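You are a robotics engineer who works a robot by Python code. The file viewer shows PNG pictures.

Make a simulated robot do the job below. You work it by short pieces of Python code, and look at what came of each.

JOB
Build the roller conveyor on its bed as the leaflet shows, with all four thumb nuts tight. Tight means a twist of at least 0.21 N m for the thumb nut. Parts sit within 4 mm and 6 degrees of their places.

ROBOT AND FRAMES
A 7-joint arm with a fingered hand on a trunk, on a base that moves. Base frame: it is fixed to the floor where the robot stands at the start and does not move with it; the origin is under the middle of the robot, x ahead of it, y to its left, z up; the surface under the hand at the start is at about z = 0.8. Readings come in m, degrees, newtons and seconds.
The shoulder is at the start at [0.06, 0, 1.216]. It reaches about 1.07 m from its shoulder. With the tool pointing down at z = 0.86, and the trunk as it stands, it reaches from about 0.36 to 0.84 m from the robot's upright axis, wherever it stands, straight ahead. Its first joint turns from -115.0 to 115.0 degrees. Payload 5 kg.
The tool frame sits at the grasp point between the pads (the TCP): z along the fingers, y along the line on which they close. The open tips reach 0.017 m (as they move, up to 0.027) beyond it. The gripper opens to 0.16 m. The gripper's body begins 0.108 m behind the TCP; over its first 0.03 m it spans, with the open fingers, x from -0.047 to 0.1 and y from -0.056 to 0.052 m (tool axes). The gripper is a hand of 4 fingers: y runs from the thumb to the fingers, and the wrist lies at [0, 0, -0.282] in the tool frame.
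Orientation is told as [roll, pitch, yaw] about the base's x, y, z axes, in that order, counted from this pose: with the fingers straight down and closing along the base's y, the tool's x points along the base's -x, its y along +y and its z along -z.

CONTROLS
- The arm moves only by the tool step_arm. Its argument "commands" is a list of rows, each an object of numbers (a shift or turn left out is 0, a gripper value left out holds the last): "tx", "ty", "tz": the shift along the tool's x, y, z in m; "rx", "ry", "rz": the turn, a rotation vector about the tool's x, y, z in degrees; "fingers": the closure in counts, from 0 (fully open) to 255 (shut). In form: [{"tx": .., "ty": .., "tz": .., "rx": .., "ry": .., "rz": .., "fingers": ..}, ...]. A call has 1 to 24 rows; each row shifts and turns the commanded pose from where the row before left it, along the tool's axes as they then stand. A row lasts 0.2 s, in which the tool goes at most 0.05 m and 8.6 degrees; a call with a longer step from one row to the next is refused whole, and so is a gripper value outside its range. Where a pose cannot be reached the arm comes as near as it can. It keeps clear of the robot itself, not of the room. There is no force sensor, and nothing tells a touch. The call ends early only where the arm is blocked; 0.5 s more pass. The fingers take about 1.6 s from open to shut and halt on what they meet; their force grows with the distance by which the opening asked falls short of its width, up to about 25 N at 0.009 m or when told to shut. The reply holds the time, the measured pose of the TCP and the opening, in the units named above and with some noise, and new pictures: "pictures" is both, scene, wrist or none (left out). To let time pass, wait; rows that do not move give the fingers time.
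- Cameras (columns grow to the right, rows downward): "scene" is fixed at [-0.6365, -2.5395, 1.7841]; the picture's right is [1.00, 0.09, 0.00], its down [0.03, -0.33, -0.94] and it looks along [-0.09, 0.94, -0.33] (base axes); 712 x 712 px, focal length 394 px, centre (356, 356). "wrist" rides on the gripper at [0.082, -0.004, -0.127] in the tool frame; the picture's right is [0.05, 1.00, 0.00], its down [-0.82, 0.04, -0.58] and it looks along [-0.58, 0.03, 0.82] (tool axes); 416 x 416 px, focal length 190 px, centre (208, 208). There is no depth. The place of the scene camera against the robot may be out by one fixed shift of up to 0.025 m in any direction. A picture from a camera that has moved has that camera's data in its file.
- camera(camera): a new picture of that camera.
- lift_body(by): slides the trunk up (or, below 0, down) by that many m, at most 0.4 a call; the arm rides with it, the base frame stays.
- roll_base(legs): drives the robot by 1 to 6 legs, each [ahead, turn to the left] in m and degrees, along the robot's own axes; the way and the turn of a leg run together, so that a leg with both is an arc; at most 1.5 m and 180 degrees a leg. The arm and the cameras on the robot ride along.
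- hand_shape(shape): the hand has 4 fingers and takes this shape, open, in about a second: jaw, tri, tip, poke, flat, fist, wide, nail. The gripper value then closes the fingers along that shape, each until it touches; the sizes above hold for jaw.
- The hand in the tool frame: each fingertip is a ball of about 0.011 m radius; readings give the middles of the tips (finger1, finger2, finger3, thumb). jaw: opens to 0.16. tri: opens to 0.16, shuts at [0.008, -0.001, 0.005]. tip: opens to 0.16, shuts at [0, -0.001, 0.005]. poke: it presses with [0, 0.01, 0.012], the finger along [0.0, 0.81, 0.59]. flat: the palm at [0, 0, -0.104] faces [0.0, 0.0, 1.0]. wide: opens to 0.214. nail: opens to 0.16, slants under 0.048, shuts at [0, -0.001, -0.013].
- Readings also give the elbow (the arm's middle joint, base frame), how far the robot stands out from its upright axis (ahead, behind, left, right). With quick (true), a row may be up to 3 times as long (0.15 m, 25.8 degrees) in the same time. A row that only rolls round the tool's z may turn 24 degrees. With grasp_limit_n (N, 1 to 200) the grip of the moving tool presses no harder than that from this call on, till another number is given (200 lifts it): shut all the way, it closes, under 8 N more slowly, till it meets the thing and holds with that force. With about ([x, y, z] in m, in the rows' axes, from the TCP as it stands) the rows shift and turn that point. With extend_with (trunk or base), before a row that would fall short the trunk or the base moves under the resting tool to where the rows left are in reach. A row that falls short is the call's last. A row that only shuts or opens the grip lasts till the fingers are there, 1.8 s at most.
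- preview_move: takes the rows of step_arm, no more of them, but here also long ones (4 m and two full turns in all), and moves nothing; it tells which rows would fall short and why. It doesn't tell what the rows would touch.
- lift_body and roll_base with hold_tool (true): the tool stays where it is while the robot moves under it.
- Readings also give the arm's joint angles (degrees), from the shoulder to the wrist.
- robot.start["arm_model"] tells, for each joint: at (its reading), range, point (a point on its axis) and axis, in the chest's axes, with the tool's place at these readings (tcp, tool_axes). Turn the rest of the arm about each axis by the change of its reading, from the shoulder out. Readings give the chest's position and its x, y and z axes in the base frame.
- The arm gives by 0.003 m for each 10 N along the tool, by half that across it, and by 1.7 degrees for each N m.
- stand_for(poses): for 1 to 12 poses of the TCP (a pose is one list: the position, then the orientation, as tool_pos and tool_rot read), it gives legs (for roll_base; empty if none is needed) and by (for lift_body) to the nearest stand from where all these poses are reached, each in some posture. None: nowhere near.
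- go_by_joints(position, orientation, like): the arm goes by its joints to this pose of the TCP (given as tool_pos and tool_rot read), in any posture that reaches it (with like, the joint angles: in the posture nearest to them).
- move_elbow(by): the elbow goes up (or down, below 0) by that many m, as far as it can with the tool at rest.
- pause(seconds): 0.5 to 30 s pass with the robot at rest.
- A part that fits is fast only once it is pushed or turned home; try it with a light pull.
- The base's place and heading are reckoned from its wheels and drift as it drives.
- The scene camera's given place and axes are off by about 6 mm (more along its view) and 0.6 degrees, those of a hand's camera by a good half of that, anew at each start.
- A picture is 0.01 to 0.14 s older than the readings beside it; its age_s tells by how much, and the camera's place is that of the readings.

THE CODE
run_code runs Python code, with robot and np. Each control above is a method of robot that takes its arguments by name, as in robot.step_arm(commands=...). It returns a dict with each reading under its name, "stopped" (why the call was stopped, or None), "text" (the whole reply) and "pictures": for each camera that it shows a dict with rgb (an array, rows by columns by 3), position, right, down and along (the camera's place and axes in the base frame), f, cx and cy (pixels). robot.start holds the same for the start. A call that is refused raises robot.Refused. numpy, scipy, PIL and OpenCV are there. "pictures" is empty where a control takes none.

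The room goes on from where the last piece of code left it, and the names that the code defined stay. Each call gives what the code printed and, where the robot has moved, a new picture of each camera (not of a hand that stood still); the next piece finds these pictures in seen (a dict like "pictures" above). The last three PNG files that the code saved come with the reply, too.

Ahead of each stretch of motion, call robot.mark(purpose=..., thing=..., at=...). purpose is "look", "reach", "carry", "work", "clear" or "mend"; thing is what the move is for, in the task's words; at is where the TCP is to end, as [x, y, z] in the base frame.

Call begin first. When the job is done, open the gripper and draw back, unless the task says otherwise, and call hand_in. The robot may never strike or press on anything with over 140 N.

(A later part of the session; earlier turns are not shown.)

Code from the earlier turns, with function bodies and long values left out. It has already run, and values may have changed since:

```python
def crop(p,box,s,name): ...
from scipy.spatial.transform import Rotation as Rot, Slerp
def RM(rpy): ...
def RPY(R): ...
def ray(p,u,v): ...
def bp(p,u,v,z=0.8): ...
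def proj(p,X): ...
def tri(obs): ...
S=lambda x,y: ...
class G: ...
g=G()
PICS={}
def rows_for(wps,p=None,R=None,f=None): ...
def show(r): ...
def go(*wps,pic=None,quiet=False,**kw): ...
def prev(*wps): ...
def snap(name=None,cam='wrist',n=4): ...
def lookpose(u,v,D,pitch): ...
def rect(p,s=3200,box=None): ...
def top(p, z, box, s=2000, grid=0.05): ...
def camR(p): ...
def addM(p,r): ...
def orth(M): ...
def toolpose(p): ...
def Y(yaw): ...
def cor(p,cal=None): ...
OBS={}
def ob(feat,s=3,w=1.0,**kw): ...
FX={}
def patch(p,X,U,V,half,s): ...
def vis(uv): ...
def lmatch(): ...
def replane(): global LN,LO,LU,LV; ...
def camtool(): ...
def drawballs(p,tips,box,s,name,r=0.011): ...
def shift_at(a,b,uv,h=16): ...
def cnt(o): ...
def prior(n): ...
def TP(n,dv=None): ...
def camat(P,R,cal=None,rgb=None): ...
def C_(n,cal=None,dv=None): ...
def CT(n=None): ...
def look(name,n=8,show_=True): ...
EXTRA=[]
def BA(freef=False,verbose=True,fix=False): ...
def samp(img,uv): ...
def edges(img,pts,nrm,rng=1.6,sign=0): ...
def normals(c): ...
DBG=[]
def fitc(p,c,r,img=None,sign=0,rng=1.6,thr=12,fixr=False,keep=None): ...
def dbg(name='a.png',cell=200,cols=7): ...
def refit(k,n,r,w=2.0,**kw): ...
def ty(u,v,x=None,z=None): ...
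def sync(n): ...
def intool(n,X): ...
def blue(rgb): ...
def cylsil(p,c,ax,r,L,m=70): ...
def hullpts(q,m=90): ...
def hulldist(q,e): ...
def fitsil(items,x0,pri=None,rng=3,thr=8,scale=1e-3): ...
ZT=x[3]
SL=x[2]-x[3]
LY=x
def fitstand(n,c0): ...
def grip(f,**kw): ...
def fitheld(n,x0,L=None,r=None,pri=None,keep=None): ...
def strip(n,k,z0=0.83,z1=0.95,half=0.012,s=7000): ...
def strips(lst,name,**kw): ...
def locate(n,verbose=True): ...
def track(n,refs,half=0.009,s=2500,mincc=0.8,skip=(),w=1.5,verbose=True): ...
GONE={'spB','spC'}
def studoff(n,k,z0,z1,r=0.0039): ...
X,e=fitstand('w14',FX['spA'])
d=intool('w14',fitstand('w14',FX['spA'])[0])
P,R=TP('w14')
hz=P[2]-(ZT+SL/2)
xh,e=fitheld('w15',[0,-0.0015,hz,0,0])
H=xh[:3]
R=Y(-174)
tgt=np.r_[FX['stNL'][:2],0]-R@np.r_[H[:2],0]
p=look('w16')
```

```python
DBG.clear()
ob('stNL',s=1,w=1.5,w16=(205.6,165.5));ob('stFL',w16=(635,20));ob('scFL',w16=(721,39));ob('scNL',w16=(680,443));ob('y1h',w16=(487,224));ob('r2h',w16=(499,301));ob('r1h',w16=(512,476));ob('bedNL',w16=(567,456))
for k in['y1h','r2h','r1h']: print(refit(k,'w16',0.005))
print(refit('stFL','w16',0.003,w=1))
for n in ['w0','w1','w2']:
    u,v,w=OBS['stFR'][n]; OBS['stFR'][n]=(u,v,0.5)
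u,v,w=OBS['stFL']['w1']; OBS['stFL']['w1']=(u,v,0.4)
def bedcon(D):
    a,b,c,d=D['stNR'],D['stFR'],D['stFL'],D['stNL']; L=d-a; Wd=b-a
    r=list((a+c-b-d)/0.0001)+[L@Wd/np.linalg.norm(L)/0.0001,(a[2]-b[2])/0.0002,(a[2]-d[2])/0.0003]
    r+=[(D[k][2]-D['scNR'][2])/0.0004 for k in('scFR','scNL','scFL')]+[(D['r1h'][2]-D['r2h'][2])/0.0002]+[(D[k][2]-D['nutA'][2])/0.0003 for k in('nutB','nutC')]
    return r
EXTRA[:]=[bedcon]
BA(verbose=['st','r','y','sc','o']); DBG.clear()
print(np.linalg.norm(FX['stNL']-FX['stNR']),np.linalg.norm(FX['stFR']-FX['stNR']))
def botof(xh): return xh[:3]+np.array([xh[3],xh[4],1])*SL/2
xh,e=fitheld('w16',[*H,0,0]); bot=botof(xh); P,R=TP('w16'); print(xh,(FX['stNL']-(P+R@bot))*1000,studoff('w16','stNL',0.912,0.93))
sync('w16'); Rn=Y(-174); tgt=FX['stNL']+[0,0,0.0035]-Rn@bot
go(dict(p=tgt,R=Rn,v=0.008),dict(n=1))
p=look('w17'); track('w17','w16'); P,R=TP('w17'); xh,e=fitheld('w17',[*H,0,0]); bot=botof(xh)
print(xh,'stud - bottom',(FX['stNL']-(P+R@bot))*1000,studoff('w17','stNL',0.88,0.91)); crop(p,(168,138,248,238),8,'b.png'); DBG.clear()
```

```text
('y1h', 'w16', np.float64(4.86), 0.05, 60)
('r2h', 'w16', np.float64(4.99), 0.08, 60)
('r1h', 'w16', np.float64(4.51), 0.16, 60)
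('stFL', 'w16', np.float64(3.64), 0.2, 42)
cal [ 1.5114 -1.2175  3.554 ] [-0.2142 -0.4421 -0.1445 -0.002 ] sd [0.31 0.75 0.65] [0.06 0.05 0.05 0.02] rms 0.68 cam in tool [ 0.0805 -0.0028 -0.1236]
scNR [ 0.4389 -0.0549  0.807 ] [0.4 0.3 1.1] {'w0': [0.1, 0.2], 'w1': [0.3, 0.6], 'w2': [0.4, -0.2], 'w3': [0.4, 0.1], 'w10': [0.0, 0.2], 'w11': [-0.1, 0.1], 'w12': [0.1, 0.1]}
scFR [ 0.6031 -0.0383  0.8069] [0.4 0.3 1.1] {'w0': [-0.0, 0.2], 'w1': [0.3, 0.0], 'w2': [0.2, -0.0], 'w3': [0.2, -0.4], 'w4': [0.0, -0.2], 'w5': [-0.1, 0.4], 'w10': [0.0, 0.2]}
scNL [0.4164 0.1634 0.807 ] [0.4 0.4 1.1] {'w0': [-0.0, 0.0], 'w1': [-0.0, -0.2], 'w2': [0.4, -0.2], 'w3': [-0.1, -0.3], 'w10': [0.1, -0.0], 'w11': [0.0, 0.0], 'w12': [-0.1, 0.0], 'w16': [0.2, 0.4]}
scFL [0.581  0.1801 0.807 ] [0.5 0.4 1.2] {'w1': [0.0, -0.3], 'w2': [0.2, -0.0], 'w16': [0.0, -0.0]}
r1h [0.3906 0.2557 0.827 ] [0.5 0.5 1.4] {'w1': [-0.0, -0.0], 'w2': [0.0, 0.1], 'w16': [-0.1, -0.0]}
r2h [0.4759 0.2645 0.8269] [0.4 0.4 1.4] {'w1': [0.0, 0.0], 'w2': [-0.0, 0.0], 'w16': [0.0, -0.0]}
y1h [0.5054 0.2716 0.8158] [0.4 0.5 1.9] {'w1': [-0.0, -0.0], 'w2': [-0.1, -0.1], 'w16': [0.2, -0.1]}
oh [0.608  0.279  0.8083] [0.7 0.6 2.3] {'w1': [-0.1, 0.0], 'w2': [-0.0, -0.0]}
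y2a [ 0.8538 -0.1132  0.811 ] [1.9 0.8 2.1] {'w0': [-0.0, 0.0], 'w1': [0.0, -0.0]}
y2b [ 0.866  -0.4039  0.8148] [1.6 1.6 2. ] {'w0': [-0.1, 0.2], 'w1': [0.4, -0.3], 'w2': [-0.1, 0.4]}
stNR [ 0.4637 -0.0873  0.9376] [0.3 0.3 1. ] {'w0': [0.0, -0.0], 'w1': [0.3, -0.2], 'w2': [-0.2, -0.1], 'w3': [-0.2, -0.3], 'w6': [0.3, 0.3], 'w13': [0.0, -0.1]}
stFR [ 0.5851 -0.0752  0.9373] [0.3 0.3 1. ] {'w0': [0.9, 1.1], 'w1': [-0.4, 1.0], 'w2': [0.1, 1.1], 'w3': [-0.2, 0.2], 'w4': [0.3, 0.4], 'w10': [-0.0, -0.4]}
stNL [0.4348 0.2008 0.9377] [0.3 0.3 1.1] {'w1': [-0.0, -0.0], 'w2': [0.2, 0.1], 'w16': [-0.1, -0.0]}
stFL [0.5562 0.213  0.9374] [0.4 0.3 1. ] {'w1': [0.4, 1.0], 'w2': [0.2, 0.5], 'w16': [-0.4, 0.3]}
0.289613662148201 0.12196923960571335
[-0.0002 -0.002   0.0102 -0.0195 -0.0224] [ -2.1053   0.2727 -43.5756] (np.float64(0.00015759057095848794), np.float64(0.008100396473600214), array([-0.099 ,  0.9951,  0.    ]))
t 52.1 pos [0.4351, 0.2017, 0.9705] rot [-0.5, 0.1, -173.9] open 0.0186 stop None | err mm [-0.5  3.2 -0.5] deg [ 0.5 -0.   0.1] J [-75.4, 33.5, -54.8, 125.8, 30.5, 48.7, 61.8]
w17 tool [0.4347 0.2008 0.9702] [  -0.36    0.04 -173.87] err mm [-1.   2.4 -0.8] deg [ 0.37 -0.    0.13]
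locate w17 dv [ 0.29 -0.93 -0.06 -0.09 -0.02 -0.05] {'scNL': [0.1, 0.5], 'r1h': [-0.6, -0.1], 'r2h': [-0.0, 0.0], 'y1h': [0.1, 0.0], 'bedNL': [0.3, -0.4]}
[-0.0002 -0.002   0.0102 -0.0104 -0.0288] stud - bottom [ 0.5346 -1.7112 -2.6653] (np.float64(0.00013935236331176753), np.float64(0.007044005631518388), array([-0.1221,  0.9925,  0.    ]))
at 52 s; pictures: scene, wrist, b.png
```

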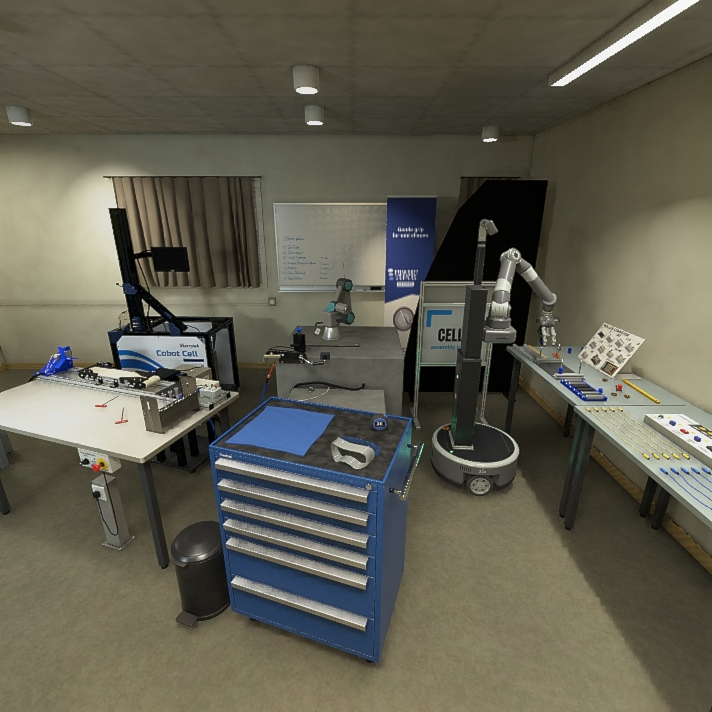

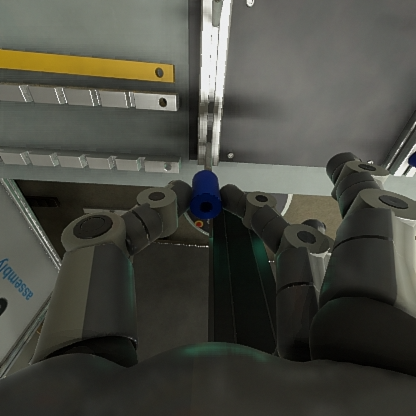

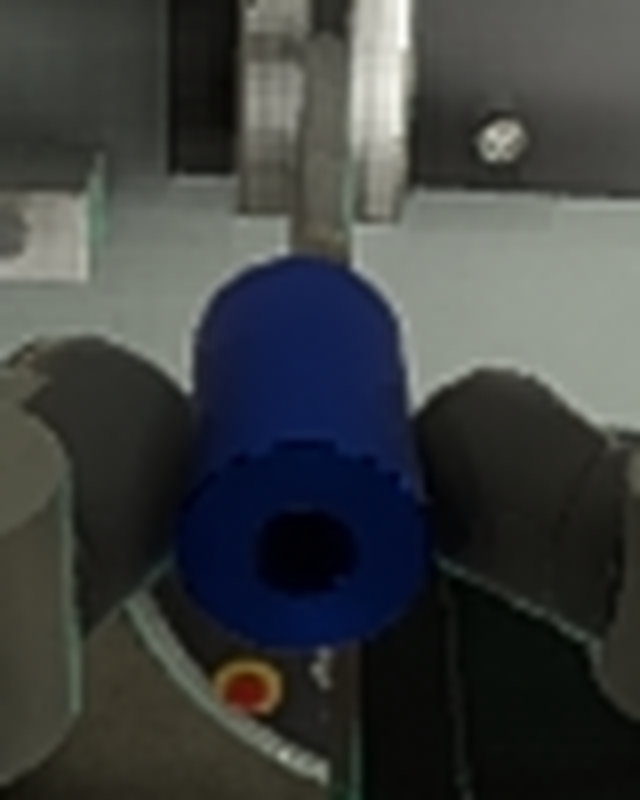

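```python
def nudge(off,dz,v=0.002):
    p0=g.p.copy(); return go(dict(p=p0+[off[0],off[1],0]),dict(n=1),dict(p=p0+[off[0],off[1],dz],v=v),dict(n=1))
def holepos(n):
    c=CT(n); X,r,e,m=fitc(c,ty(206,206.5,z=H[2]-SL/2),0.0047,thr=4,rng=2.5); DBG.clear(); return X
sync('w17'); nudge([0.0005,-0.0015],-0.008)
p=look('w18'); track('w18','w17'); P,R=TP('w18'); xh,e=fitheld('w18',[*H,0,0]); 
print(xh,holepos('w17'),holepos('w18'),'stud - bottom',(FX['stNL']-(P+R@botof(xh)))*1000); crop(p,(168,138,248,238),8,'b.png'); DBG.clear()
```

```text
t 53.8 pos [0.434, 0.1997, 0.9611] rot [-0.3, 0.1, -173.9] open 0.0185 stop None | err mm [-1.5  1.3 -1. ] deg [ 0. -0.  0.] J [-74.4, 34.3, -53.7, 126.1, 32.0, 47.6, 61.0]
w18 tool [0.4334 0.1995 0.961 ] [  -0.32   -0.02 -173.93] err mm [-2.1  1.  -1.2] deg [ 0.04  0.08 -0.01]
locate w18 dv [ 1.02 -0.43  0.09 -0.05 -0.04 -0.07] {'scNL': [0.1, 0.5], 'r1h': [-0.4, 0.0], 'r2h': [-0.0, -0.0], 'y1h': [0.1, -0.1], 'bedNL': [0.2, -0.4]}
[ 0.     -0.0019  0.0102  0.0359 -0.0143] [-0.0001 -0.0012 -0.0094] [-0.0008 -0.0014 -0.0094] stud - bottom [-0.1096 -0.5853  6.4281]
at 54 s; pictures: scene, wrist, b.png
```

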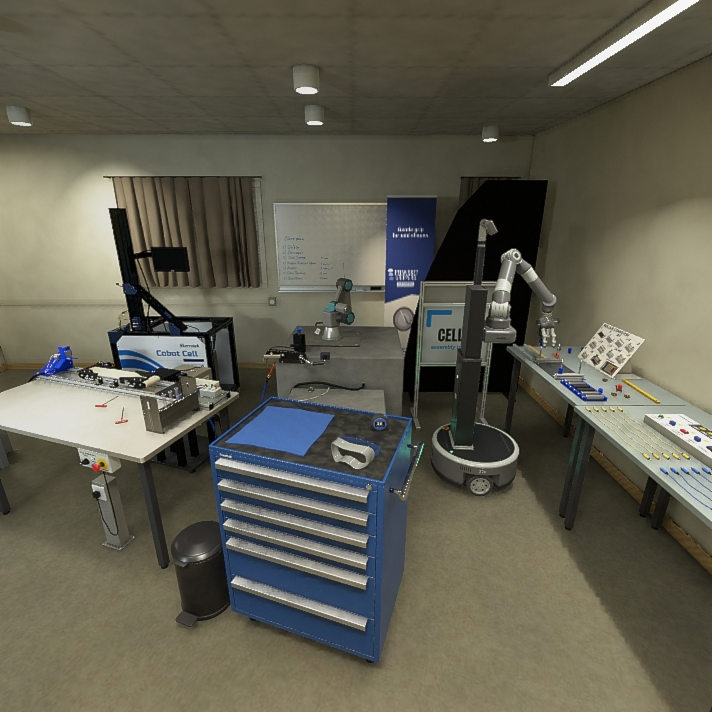

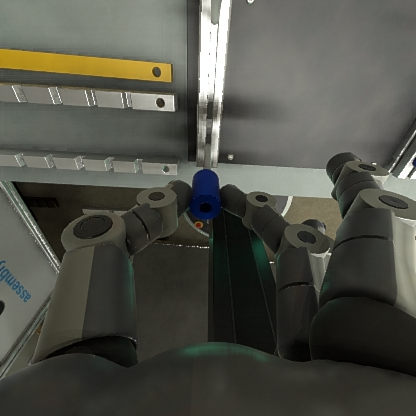

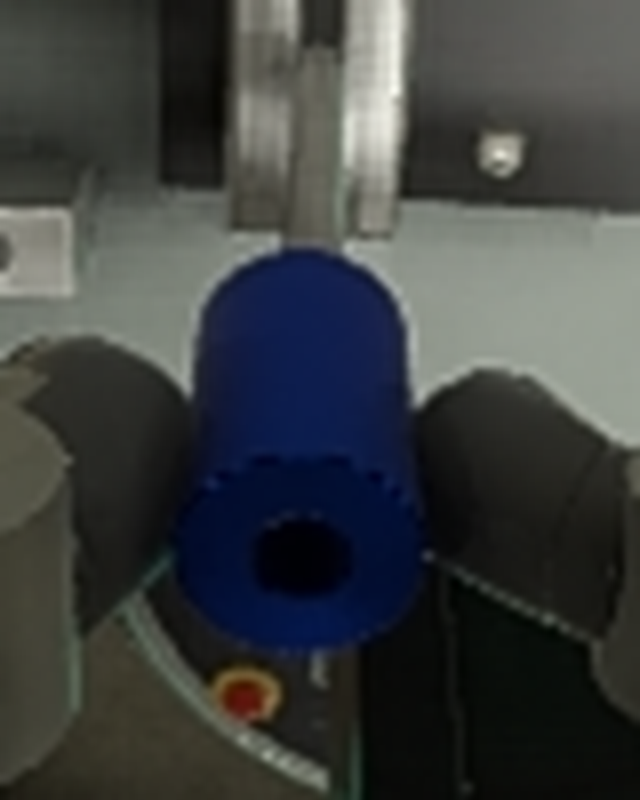

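```python
p0=g.p+[0.0009,-0.0005,0]
go(dict(p=p0+[0,0,-0.016],v=0.004),dict(p=np.r_[p0[:2],0.880],v=0.012),dict(p=np.r_[p0[:2],0.869],v=0.004),dict(n=1))
p=look('w19'); xh,e=fitheld('w19',[*H,0,0]); print(xh,e); crop(p,(108,108,308,308),5,'b.png'); DBG.clear()
```

```text
t 56.9 pos [0.4357, 0.1989, 0.8693] rot [-0.3, 0.0, -173.9] open 0.0185 stop None | err mm [-0.7  1.   0.3] deg [0.  0.1 0. ] J [-64.4, 44.5, -41.5, 125.2, 49.7, 38.3, 51.4]
w19 tool [0.4363 0.1984 0.8691] [  -0.28    0.01 -173.87] err mm [-0.1  0.5  0.1] deg [0.   0.04 0.05]
[-0.0016 -0.0024  0.0133  0.008   0.0017] 0.1430915391307422
at 57 s; pictures: scene, wrist, b.png
```

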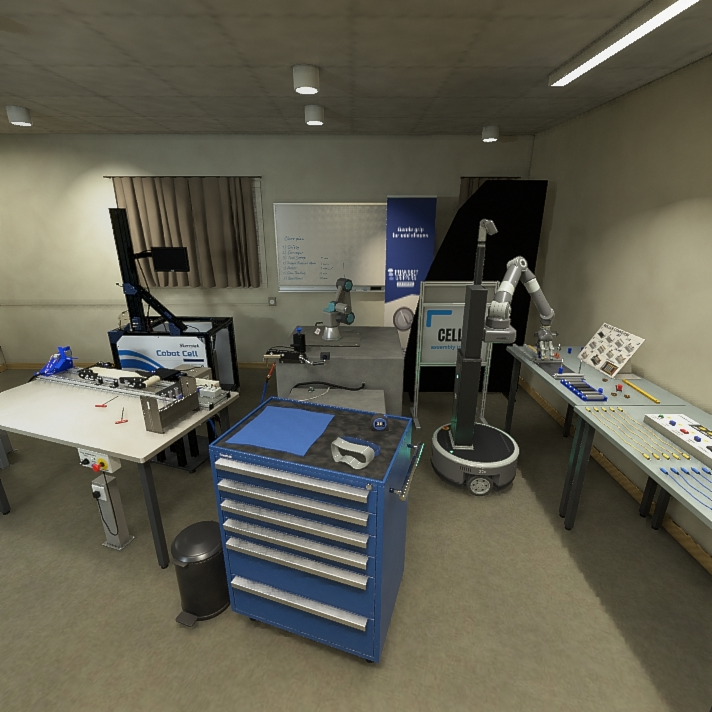

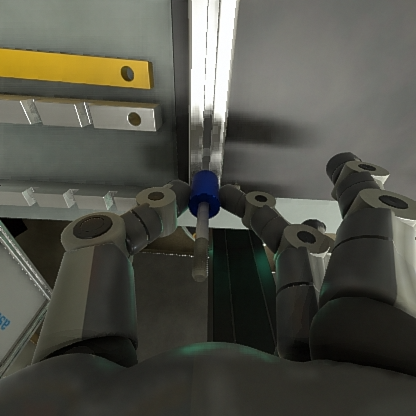

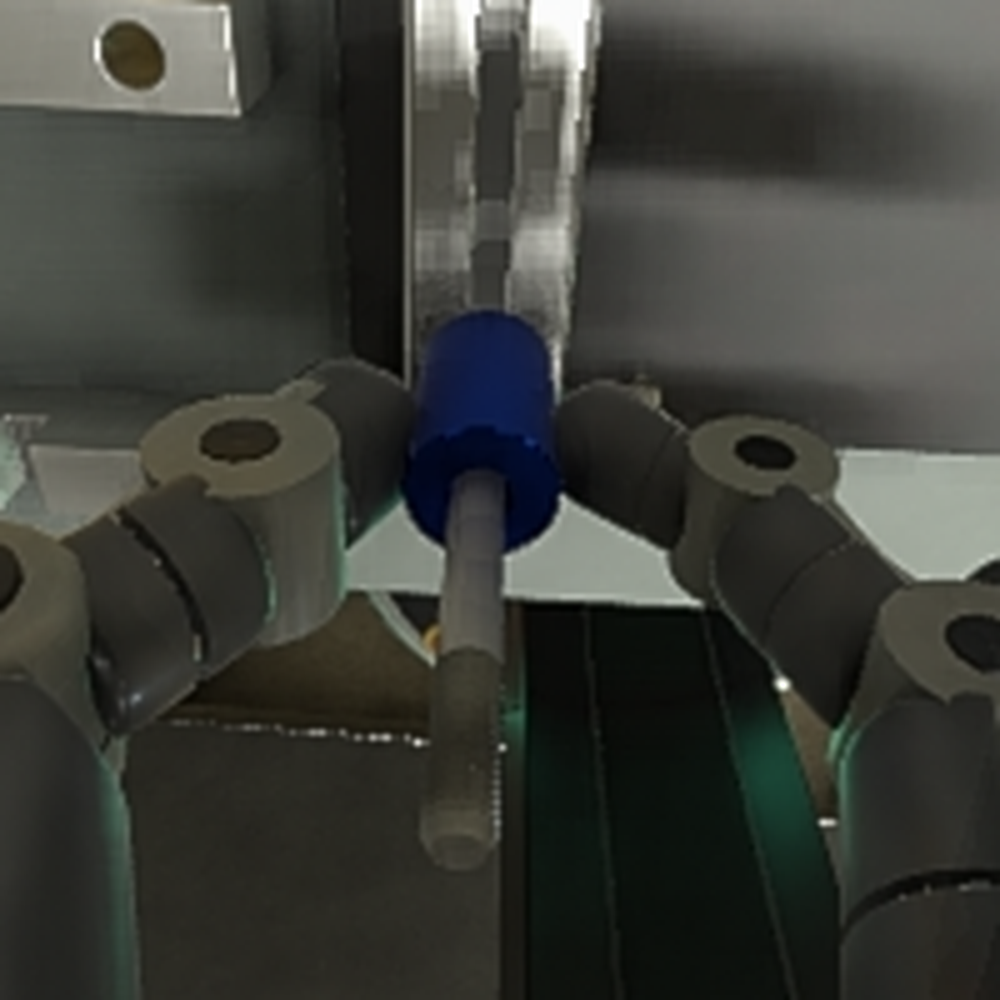

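```python
print(g.last['fingertips'])
ob('stNL',s=1,w=0.7,w19=(108+457/5,108+851/5))
for k in['y1h','r2h']:
    ob(k,s=1,w19=proj(C_('w19'),FX[k])); print(refit(k,'w19',0.005,rng=2.5))
BA(verbose=['st','r','y1','nut','trayF']); DBG.clear()
its=[(C_(n),blue(PICS[n]['rgb']),(lambda x,n=n:cylsil(C_(n),np.r_[x[0],x[1],(x[2]+x[3])/2],np.array([0,0,1.]),x[4],x[2]-x[3])),None) for n in ['w4','w5','w6','w14']]
x,e=fitsil(its,[*FX['spA'],0.803,0.0115]); print('spA',x,e); ZT=x[3]; SR=x[4]; SL=x[2]-x[3]
def fitlying(ns,x0):
    return fitsil([(C_(n),blue(PICS[n]['rgb']),(lambda x,n=n:cylsil(C_(n),np.r_[x[0],x[1],ZT+SR],np.array([np.cos(x[2]),np.sin(x[2]),0]),SR,SL)),None) for n in ns],x0,scale=[1e-3,1e-3,.02])
for ns in(['w6'],['w10'],['w6','w10']): x,e=fitlying(ns,LY); print(x,np.degrees(x[2]),e)
LY=x; DBG.clear()
def RT(yaw,tilt,roll=0): return Y(yaw)@Rot.from_euler('x',roll,degrees=True).as_matrix()@Rot.from_euler('y',tilt,degrees=True).as_matrix()
for t in(-20,70): print(t,RT(-118,t).T)
prev(dict(p=g.p+[0,0,0.12]),dict(p=[0.62,-0.27,1.0],R=RT(-118,-20)),dict(p=[0.62,-0.29,0.82]),dict(p=[0.62,-0.29,0.98]),dict(p=[0.585,-0.075,1.0],R=RT(-105,70)),dict(p=[0.585,-0.075,0.86]))
```

```text
[[0.03, 0.0948, 0.0033], [-0.0001, 0.017, 0.0073], [-0.0297, 0.0944, 0.0049], [0.0, -0.0244, 0.004]]
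('y1h', 'w19', np.float64(4.93), 0.08, 60)
('r2h', 'w19', np.float64(5.11), 0.07, 60)
cal [ 1.6512 -1.5189  3.7329] [-0.2075 -0.45   -0.1107 -0.0027] sd [0.29 0.73 0.62] [0.05 0.05 0.05 0.02] rms 0.7 cam in tool [ 0.0807 -0.0027 -0.1233]
r1h [0.3904 0.2559 0.8265] [0.4 0.4 1.3] {'w1': [-0.1, -0.1], 'w2': [0.0, 0.2], 'w16': [-0.0, 0.0], 'w17': [-0.4, -0.1], 'w18': [-0.3, 0.0]}
r2h [0.4759 0.2649 0.8264] [0.3 0.4 1.3] {'w1': [0.0, 0.0], 'w2': [0.0, -0.0], 'w16': [-0.0, -0.1], 'w17': [0.0, -0.0], 'w18': [0.0, -0.1], 'w19': [0.0, 0.1]}
y1h [0.5053 0.2719 0.8155] [0.3 0.4 1.6] {'w1': [0.0, -0.1], 'w2': [-0.2, -0.1], 'w16': [0.1, -0.1], 'w17': [0.1, 0.1], 'w18': [0.1, -0.0], 'w19': [-0.0, -0.1]}
nutA [ 0.7305 -0.1102  0.8141] [0.3 0.3 0.9] {'w0': [0.2, 0.1], 'w1': [0.1, -0.0], 'w2': [0.3, -0.0], 'w3': [-0.0, -0.0], 'w4': [0.1, 0.0], 'w5': [-0.0, 0.0], 'w14': [-0.0, -0.0]}
nutB [ 0.6754 -0.3321  0.814 ] [0.4 0.4 1. ] {'w0': [-0.0, 0.2], 'w1': [-0.3, 0.2], 'w2': [-0.1, 0.2], 'w3': [-0.0, 0.0], 'w4': [-0.0, -0.0], 'w5': [0.0, 0.0], 'w6': [0.0, -0.0]}
nutC [ 0.7354 -0.3546  0.8141] [0.4 0.4 1. ] {'w0': [0.3, 0.1], 'w1': [0.1, 0.2], 'w2': [0.0, 0.3], 'w3': [-0.0, 0.0], 'w4': [0.0, -0.0], 'w6': [0.0, 0.0], 'w7': [0.0, 0.0]}
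stNR [ 0.4637 -0.0873  0.9371] [0.3 0.3 1. ] {'w0': [-0.0, -0.1], 'w1': [0.3, -0.2], 'w2': [-0.2, -0.1], 'w3': [-0.2, -0.3], 'w6': [0.4, 0.4], 'w13': [0.0, -0.1]}
stFR [ 0.5852 -0.0751  0.9368] [0.3 0.3 1. ] {'w0': [0.9, 1.1], 'w1': [-0.4, 1.1], 'w2': [0.1, 1.1], 'w3': [-0.2, 0.2], 'w4': [0.3, 0.4], 'w10': [-0.1, -0.3]}
stNL [0.4347 0.2011 0.9372] [0.3 0.3 1. ] {'w1': [-0.0, -0.0], 'w2': [0.2, 0.1], 'w16': [-0.1, -0.0], 'w19': [0.1, 0.0]}
stFL [0.5562 0.2133 0.9369] [0.4 0.3 1. ] {'w1': [0.4, 1.0], 'w2': [0.3, 0.5], 'w16': [-0.5, 0.3]}
trayFLo [ 0.5693 -0.1471  0.8217] [0.6 0.4 1.1] {'w3': [0.0, 0.1], 'w4': [-0.3, 0.4], 'w5': [-0.3, -0.1], 'w6': [0.2, 0.1], 'w14': [0.5, -0.2]}
trayFRo [ 0.5989 -0.4145  0.8232] [0.7 0.6 1.1] {'w4': [0.1, -0.2], 'w6': [0.0, 0.8], 'w7': [-0.1, -0.1]}
spA [ 0.6517 -0.1141  0.8391  0.7998  0.0115] 0.13503145768965333
[ 0.6179 -0.2934 -2.0621] -118.14887407277995 0.2269754975702476
[ 0.6186 -0.2941 -2.0585] -117.9447402610974 0.17817474737075711
[ 0.6185 -0.2939 -2.0607] -118.07165926478919 0.2889676900211106
-20 [[ 0.4412  0.8297 -0.342 ]
 [ 0.8829 -0.4695  0.    ]
 [-0.1606 -0.302  -0.9397]]
70 [[ 0.1606  0.302   0.9397]
 [ 0.8829 -0.4695  0.    ]
 [ 0.4412  0.8297 -0.342 ]]
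every row is in reach
fingertips at the last pose, as now bent (base frame): [[0.681, -0.085, 0.888], [0.603, -0.073, 0.859], [0.676, -0.104, 0.831], [0.563, -0.064, 0.86]]
at 57 s; pictures: scene, wrist
```

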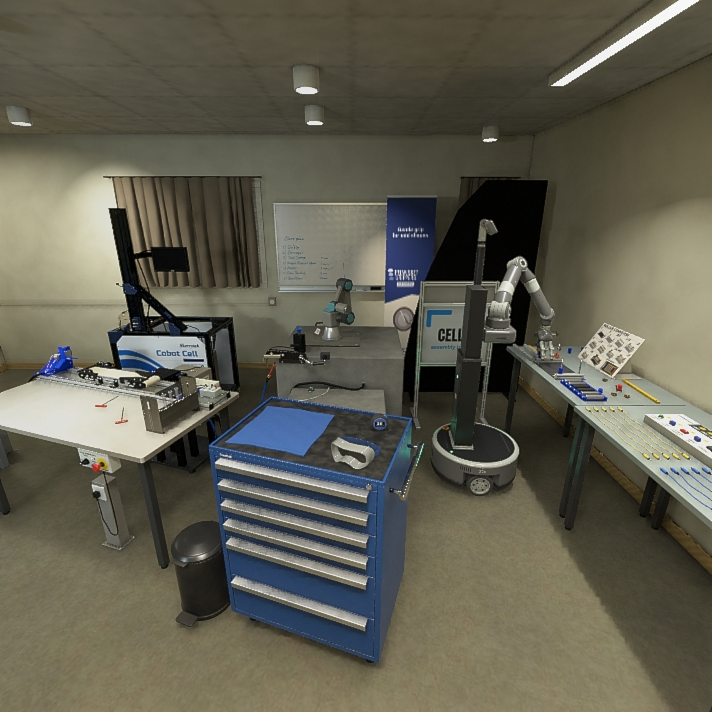

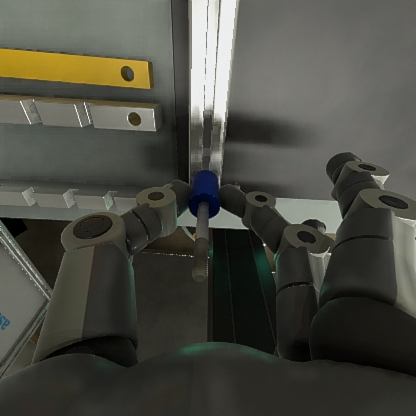

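```python
robot.mark(purpose='clear',thing='spacer',at=[g.p[0],g.p[1],0.985])
sync('w19'); g.R=Y(-174)@np.eye(3) if False else g.R
grip(cnt(0.055))
go(dict(p=g.p+[0,0,0.02],v=0.01),dict(p=np.r_[g.p[:2],0.99],v=0.03),quiet=True)
yaw=np.degrees(LY[2]); Rg=RT(yaw,-18); av=-np.array([np.cos(LY[2]),np.sin(LY[2]),0]); bv=Rg[:,1]
Cs=np.r_[LY[:2],ZT+SR]; gp=Cs+av*0.010
tcp=gp+[0,0,0.002]-Rg@np.array([0,-0.005,0.006])
pre=tcp+av*0.026+[0,0,0.012]
print(av,bv,tcp,pre)
robot.mark(purpose='mend',thing='spacer',at=tcp.tolist())
go(dict(p=[0.58,-0.08,1.02],R=RT(-140,-8),f=cnt(0.036)),dict(p=pre+[0,0.01,0.16],R=Rg),dict(p=pre+[0,0,0.04],v=0.03),dict(p=pre,v=0.01),dict(n=1))
p=look('w20'); print(g.last['fingertips']); crop(p,(0,0,416,416),3,'a.png')
```

```text
t 58.6 pos [0.4362, 0.1982, 0.8705] rot [-0.5, 0.1, -173.9] open 0.0546 stop None | err mm [0.3 0.  1. ] deg [ 0.2 -0.1 -0. ] J [-64.3, 44.5, -41.4, 125.3, 49.8, 38.1, 51.3]
[[0.0301, 0.1235, -0.0136], [0.0003, 0.0379, 0.0058], [-0.0297, 0.1244, -0.0139], [0.0006, -0.0396, 0.0046]]
[ 0.4706  0.8824 -0.    ] [ 0.8824 -0.4706  0.    ] [ 0.6285 -0.2858  0.819 ] [ 0.6407 -0.2629  0.831 ]
t 64.9 pos [0.641, -0.2625, 0.8311] rot [0.0, -18.1, -117.9] open 0.0353 stop None | err mm [0.3 0.4 0.1] deg [-0.1  0.   0.2] J [-5.4, 67.7, -35.9, 77.1, 6.8, 55.3, -14.0]
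w20 tool [ 0.6412 -0.2628  0.8315] [   0.    -18.03 -117.92] err mm [0.5 0.1 0.5] deg [-0.03  0.02  0.16]
[[0.0297, 0.1222, -0.012], [0.0002, 0.0281, 0.0062], [-0.0301, 0.1254, -0.0156], [0.0004, -0.0306, 0.0041]]
at 65 s; pictures: scene, wrist, a.png
```

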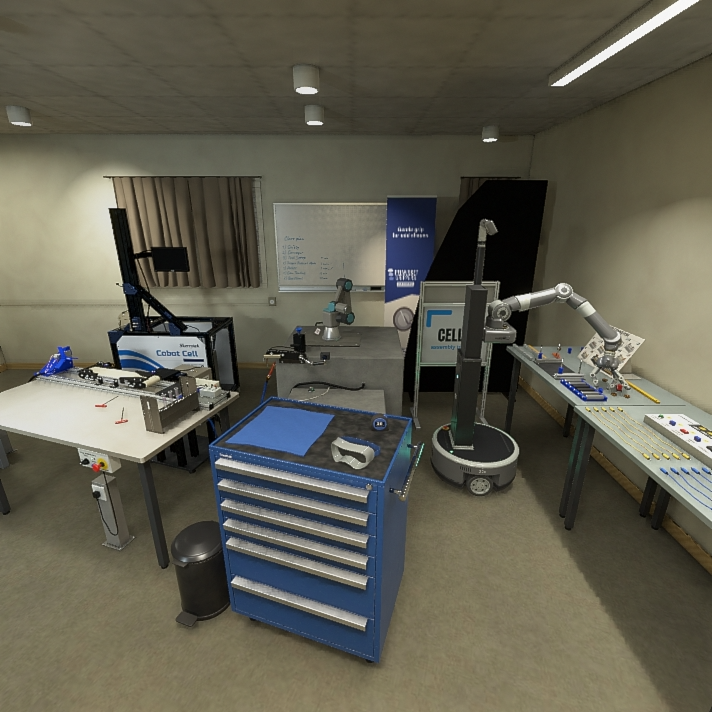

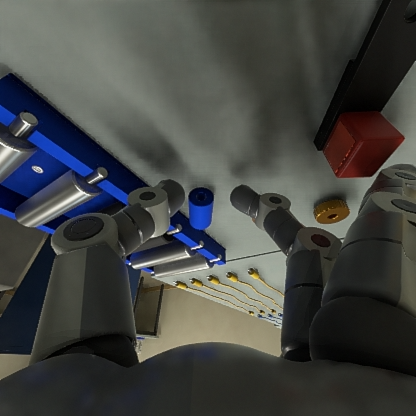

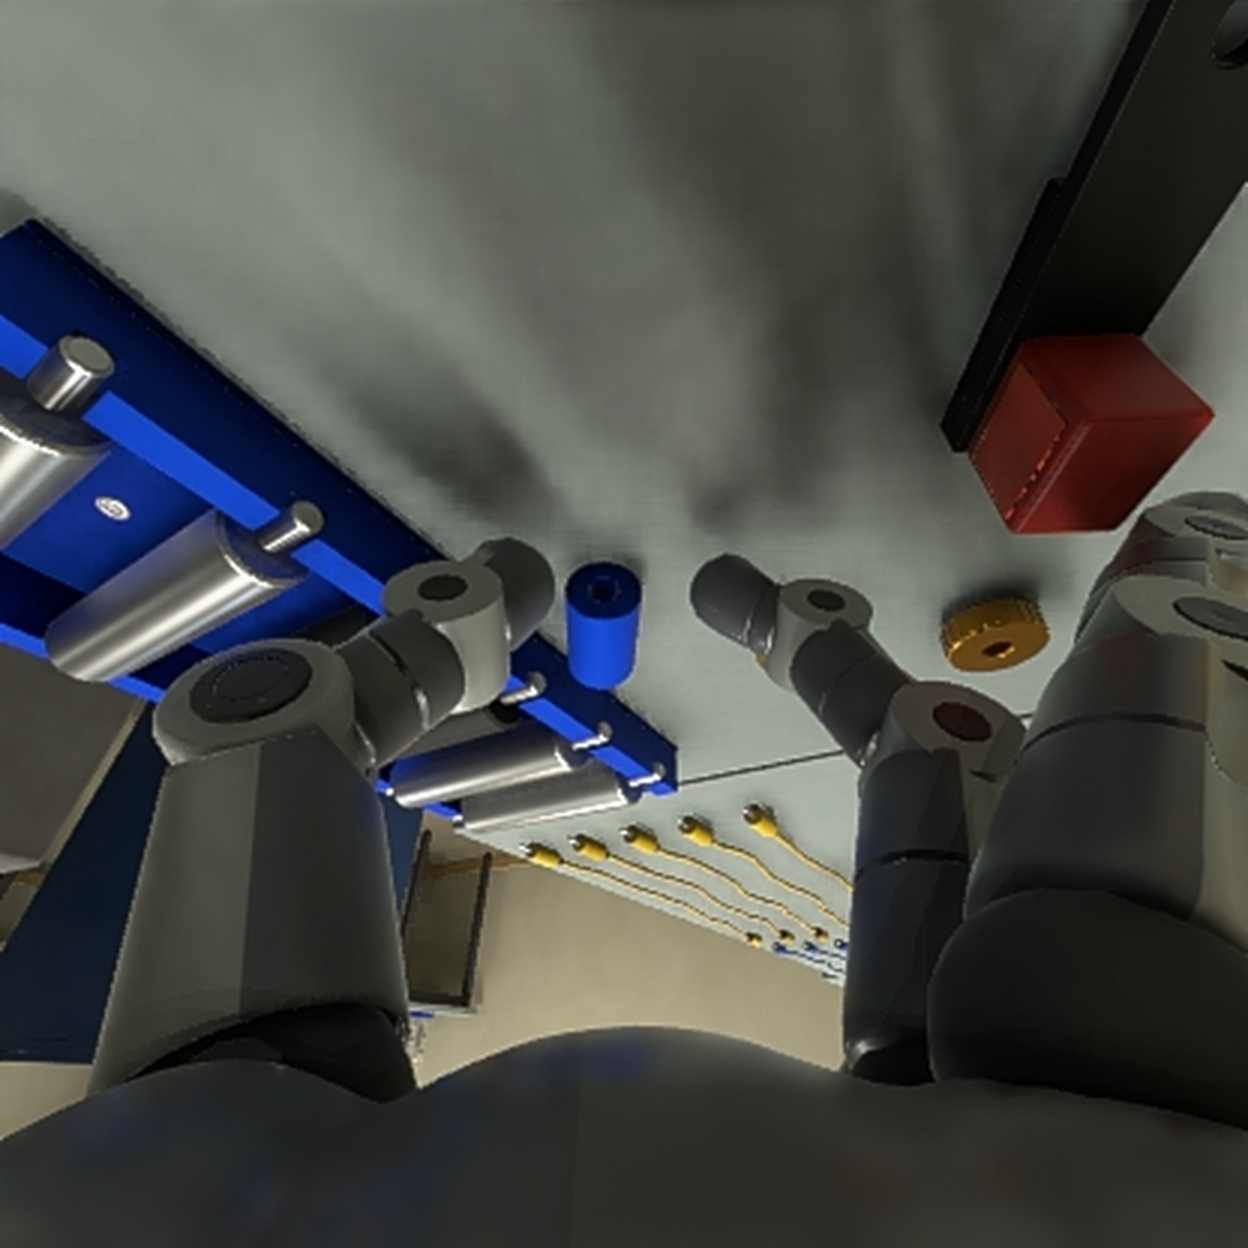

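```python
ob('trs',w20=(111,508)); ob('nutB',w20=(998,650)); locate('w20')
c=C_('w20'); x,e=fitsil([(c,blue(c['rgb']),(lambda x:cylsil(c,np.r_[x[0],x[1],ZT+SR],np.array([np.cos(x[2]),np.sin(x[2]),0]),SR,SL)),lambda q:q[:,1]<215)],LY,pri=lambda y:[(y[2]-LY[2])/0.01],scale=[1e-3,1e-3,.02]); dbg('a.png',400,1)
print(x,LY,e); Cs2=np.r_[x[:2],ZT+SR]; print(intool('w20',Cs2),intool('w20',Cs), 'thumb inner',ty(554/3,585/3,z=0.004),ty(690/3,592/3,z=0.006))
sync('w20'); gp=(Cs2+Cs)/2+av*0.0105
tcp=gp+[0,0,0.0022]-Rg@np.array([0,-0.0042,0.006])
go(dict(p=tcp+av*0.018+[0,0,0.001],v=0.005),dict(p=tcp,v=0.004),dict(n=1))
p=look('w21'); crop(p,(108,108,308,308),6,'b.png')
```

```text
locate w20 dv [-1.14 -0.22 -0.42 -0.06 -0.11 -0.1 ] {'nutB': [-64.2, 0.8], 'trs': [0.2, -0.4]}
[ 0.6163 -0.2955 -2.0629] [ 0.6185 -0.2939 -2.0607] 0.1227362285143272
[-0.0317 -0.0057  0.0312] [-0.0294 -0.0045  0.0304] thumb inner [ 0.0017 -0.0182  0.004 ] [0.0002 0.0178 0.006 ]
t 67.2 pos [0.629, -0.2855, 0.8208] rot [0.0, -17.9, -117.9] open 0.0377 stop None | err mm [2.1 0.3 1.6] deg [0.2 0.  0.1] J [-2.9, 68.2, -35.2, 78.0, 7.5, 52.7, -15.3]
w21 tool [ 0.6288 -0.2856  0.8205] [   0.04  -17.96 -117.86] err mm [1.9 0.2 1.3] deg [0.11 0.04 0.16]
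at 67 s; pictures: scene, wrist, a.png, b.png
```

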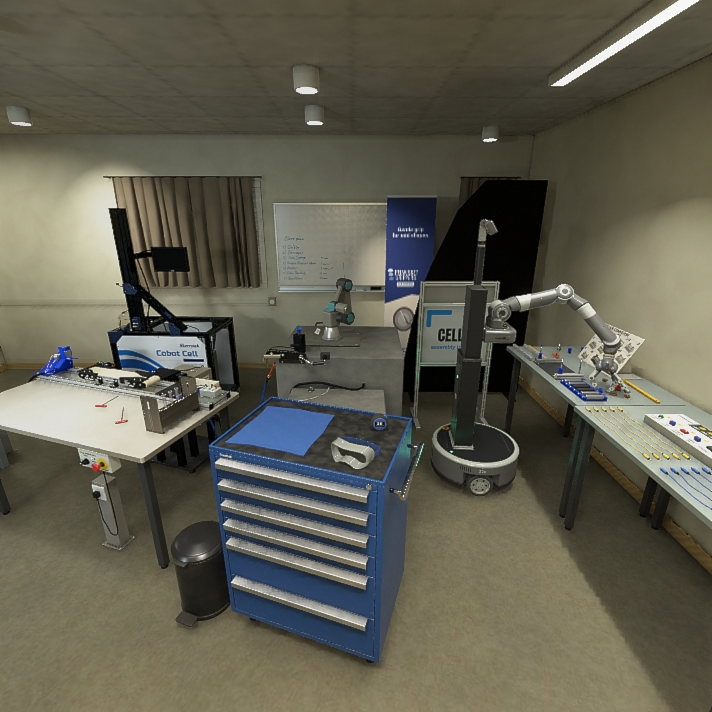

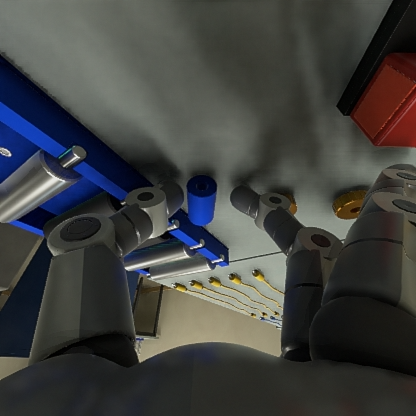

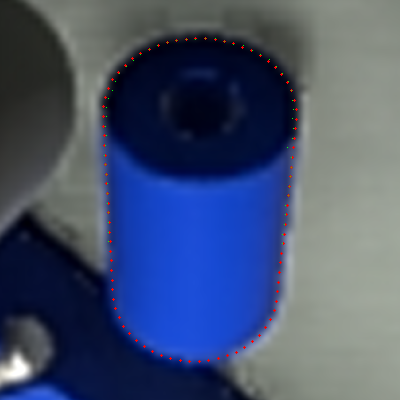

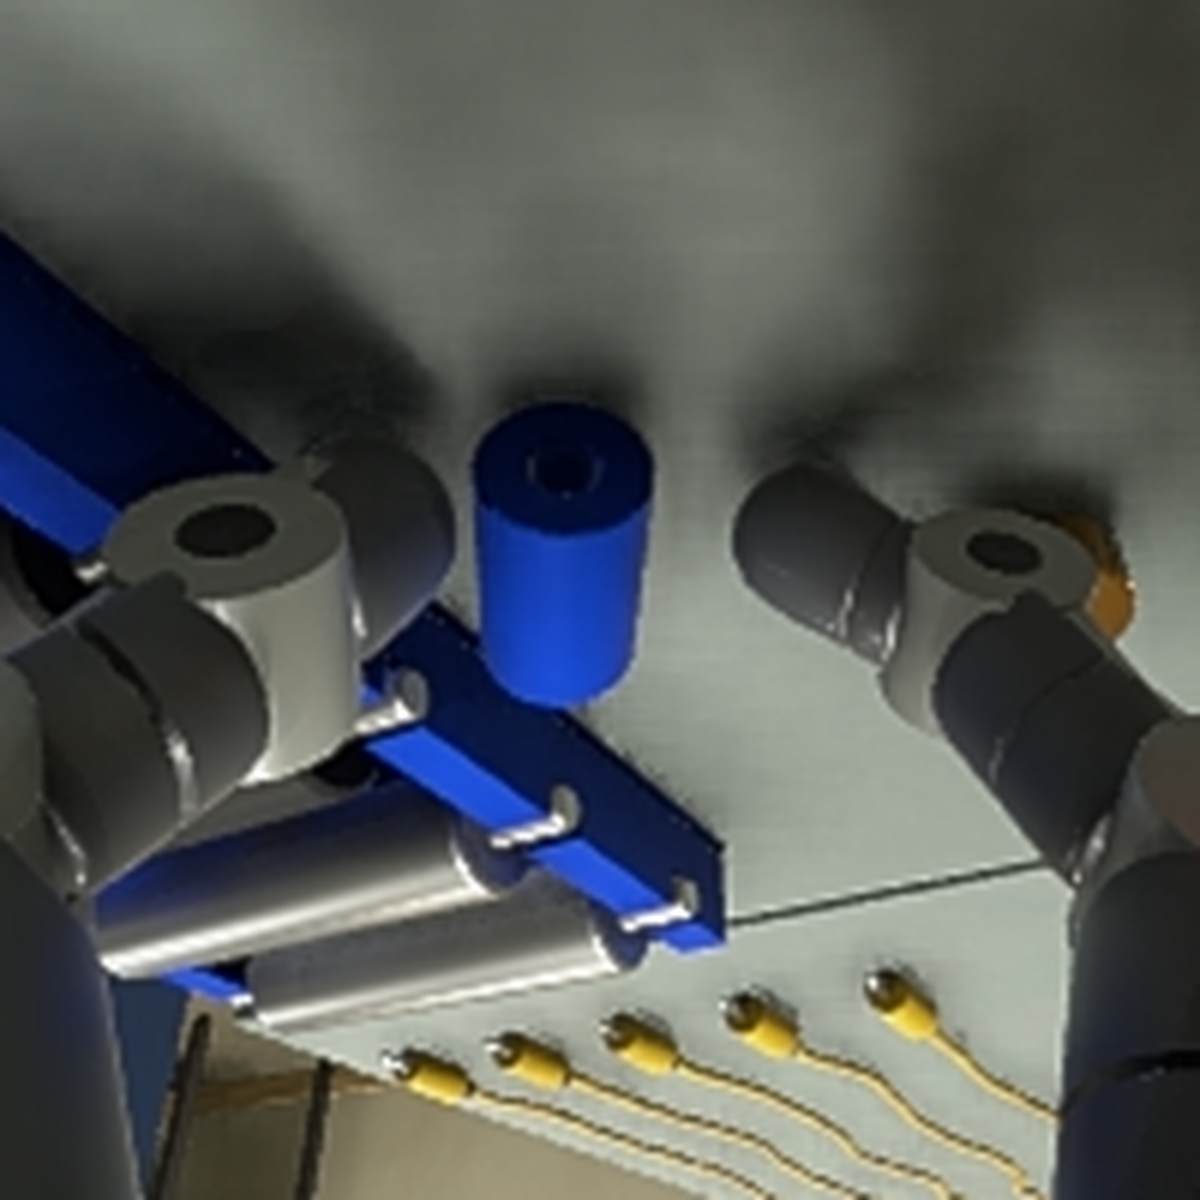

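```python
OBS['nutC']['w20']=OBS['nutB'].pop('w20'); locate('w20')
go(dict(p=g.p+[0,0,-0.002]),quiet=True)
grip(255,grasp_limit_n=6)
p=look('w22'); crop(p,(108,108,308,308),6,'b.png')
```

```text
locate w20 dv [ 0.26  0.32 -0.43  0.02  0.01  0.02] {'nutC': [0.0, -0.2], 'trs': [-0.0, -0.0]}
t 69.1 pos [0.6285, -0.2862, 0.8195] rot [-0.2, -18.0, -117.8] open 0.0192 stop None | err mm [ 1.6 -0.4  2.3] deg [0.2 0.3 0.1] J [-2.9, 68.3, -35.1, 77.8, 7.3, 53.1, -15.3]
[[0.0298, 0.1166, -0.0079], [0.0001, 0.0187, 0.0066], [-0.0303, 0.1204, -0.0102], [-0.0006, -0.0246, 0.004]]
w22 tool [ 0.6279 -0.2863  0.8198] [  -0.16  -18.05 -117.78] err mm [ 1.  -0.5  2.6] deg [0.12 0.25 0.18]
at 69 s; pictures: scene, wrist, b.png
```

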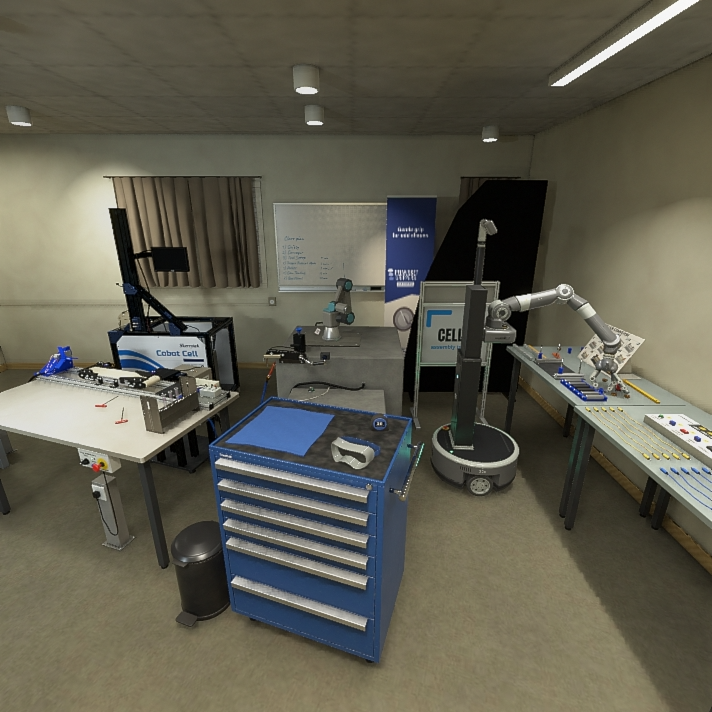

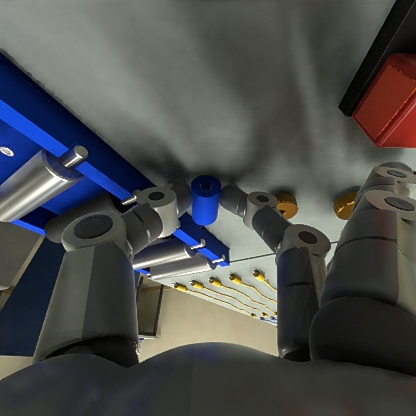

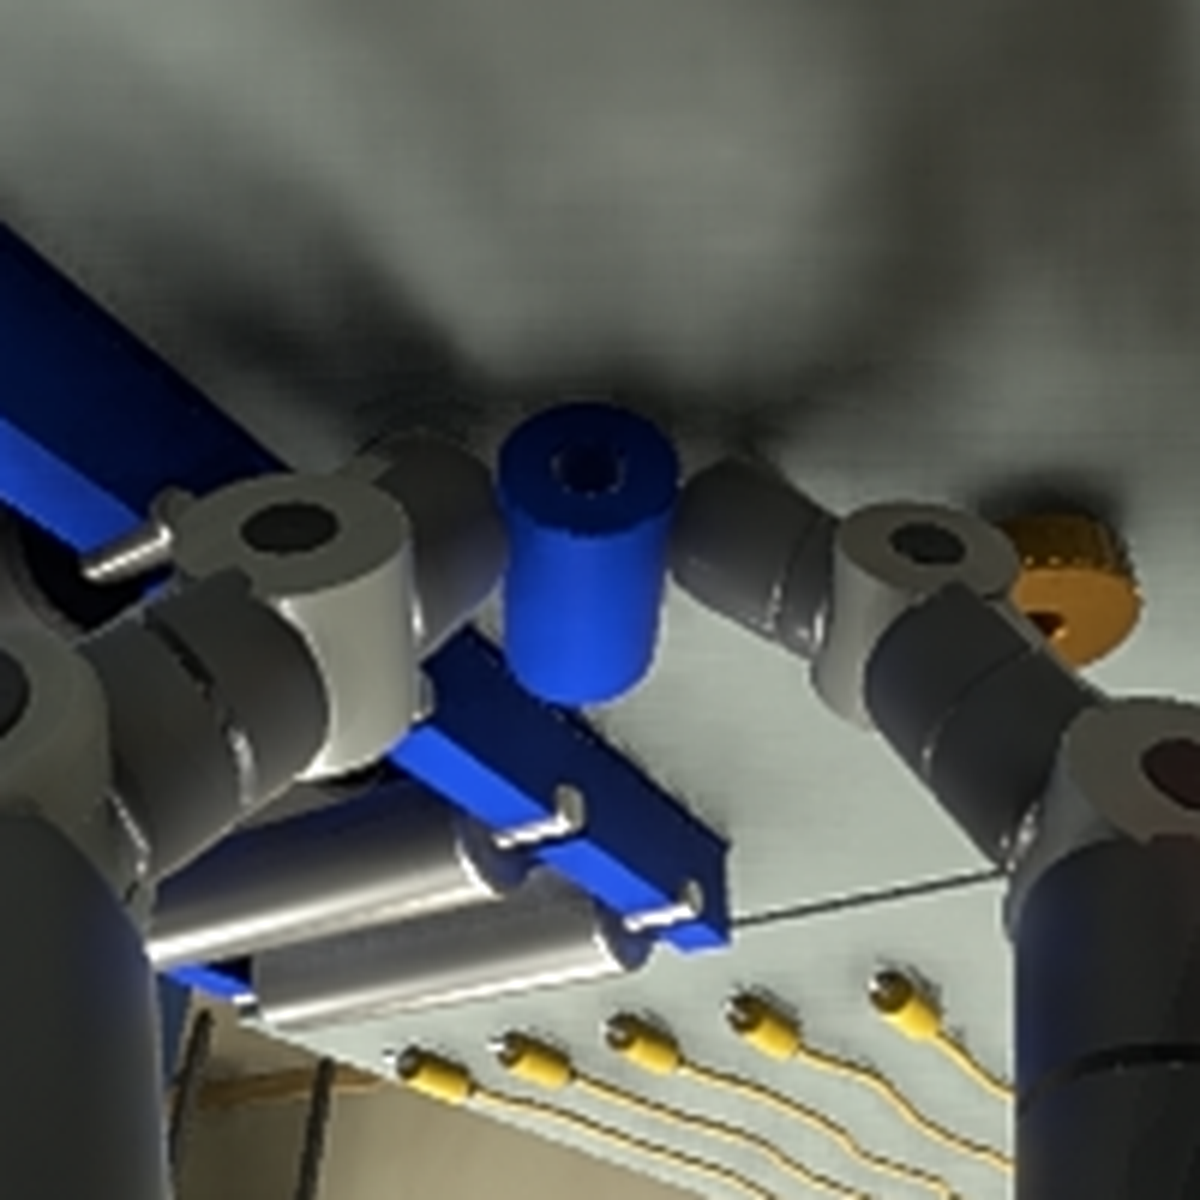

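```python
c=C_('w22'); x,e=fitsil([(c,blue(c['rgb']),(lambda x:cylsil(c,np.r_[x[0],x[1],ZT+SR],np.array([np.cos(x[2]),np.sin(x[2]),0]),SR,SL)),lambda q:q[:,1]<218)],LY+[0.002,-0.001,0],pri=lambda y:[(y[2]-LY[2])/0.05],scale=[1e-3,1e-3,.02]); DBG.clear()
P,R=TP('w22'); Hc=intool('w22',np.r_[x[:2],ZT+SR]); Ha=R.T@-np.array([np.cos(x[2]),np.sin(x[2]),0]); print(x,e,Hc,Ha)
def upright(R,Ha):
    a=R@Ha; v=np.cross(a,[0,0,1.]); ang=np.arcsin(np.linalg.norm(v)); return Rot.from_rotvec(v/np.linalg.norm(v)*ang).as_matrix()@R
Rp=upright(RT(-105,72),Ha); botB=Hc-Ha*SL/2; tgt=FX['stFR']-Rp@botB; print(RPY(Rp),tgt)
sync('w22'); g.p[2]-=0.002
robot.mark(purpose='carry',thing='spacer',at=(tgt-[0,0,0.09]).tolist())
go(dict(p=g.p+[0,0,0.03],v=0.008),quiet=True)
go(dict(p=g.p+[0,0.01,0.08],R=RT(-116,-5),v=0.03),dict(p=[0.60,-0.17,1.015],R=RT(-107,58),w=7),dict(p=tgt+[0,-0.008,0.045],R=Rp,v=0.025),dict(p=tgt+[0,0,0.035],v=0.006),dict(n=1),grasp_limit_n=8)
p=look('w23'); print(g.last['fingertips']); crop(p,(0,0,416,416),3,'a.png'); crop(p,(168,138,248,258),9,'b.png'); print(proj(C_('w23'),FX['stFR']))
```

```text
[ 0.6206 -0.2963 -2.0618] 0.0951276352072341 [-0.009  -0.0018  0.0119] [ 0.9508  0.0052 -0.3098]
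[   0.9691   71.9477 -104.0785] [ 0.5846 -0.0838  0.9687]
t 74.8 pos [0.5853, -0.0816, 1.0015] rot [1.9, 71.8, -103.3] open 0.018 stop None | err mm [ 0.7  2.2 -2.2] deg [-0.2 -0.2 -0.1] J [42.6, 54.5, 7.5, 95.8, 28.8, 96.5, -89.7]
w23 tool [ 0.5854 -0.0825  1.0022] [   1.9    71.85 -103.32] err mm [ 0.8  1.4 -1.5] deg [-0.17 -0.26 -0.12]
[[0.0296, 0.1139, -0.0065], [-0.0007, 0.0186, 0.0058], [-0.0303, 0.1062, -0.0024], [0.0004, -0.0231, 0.0032]]
[202.6956 233.4727]
at 75 s; pictures: scene, wrist, a.png, b.png
```

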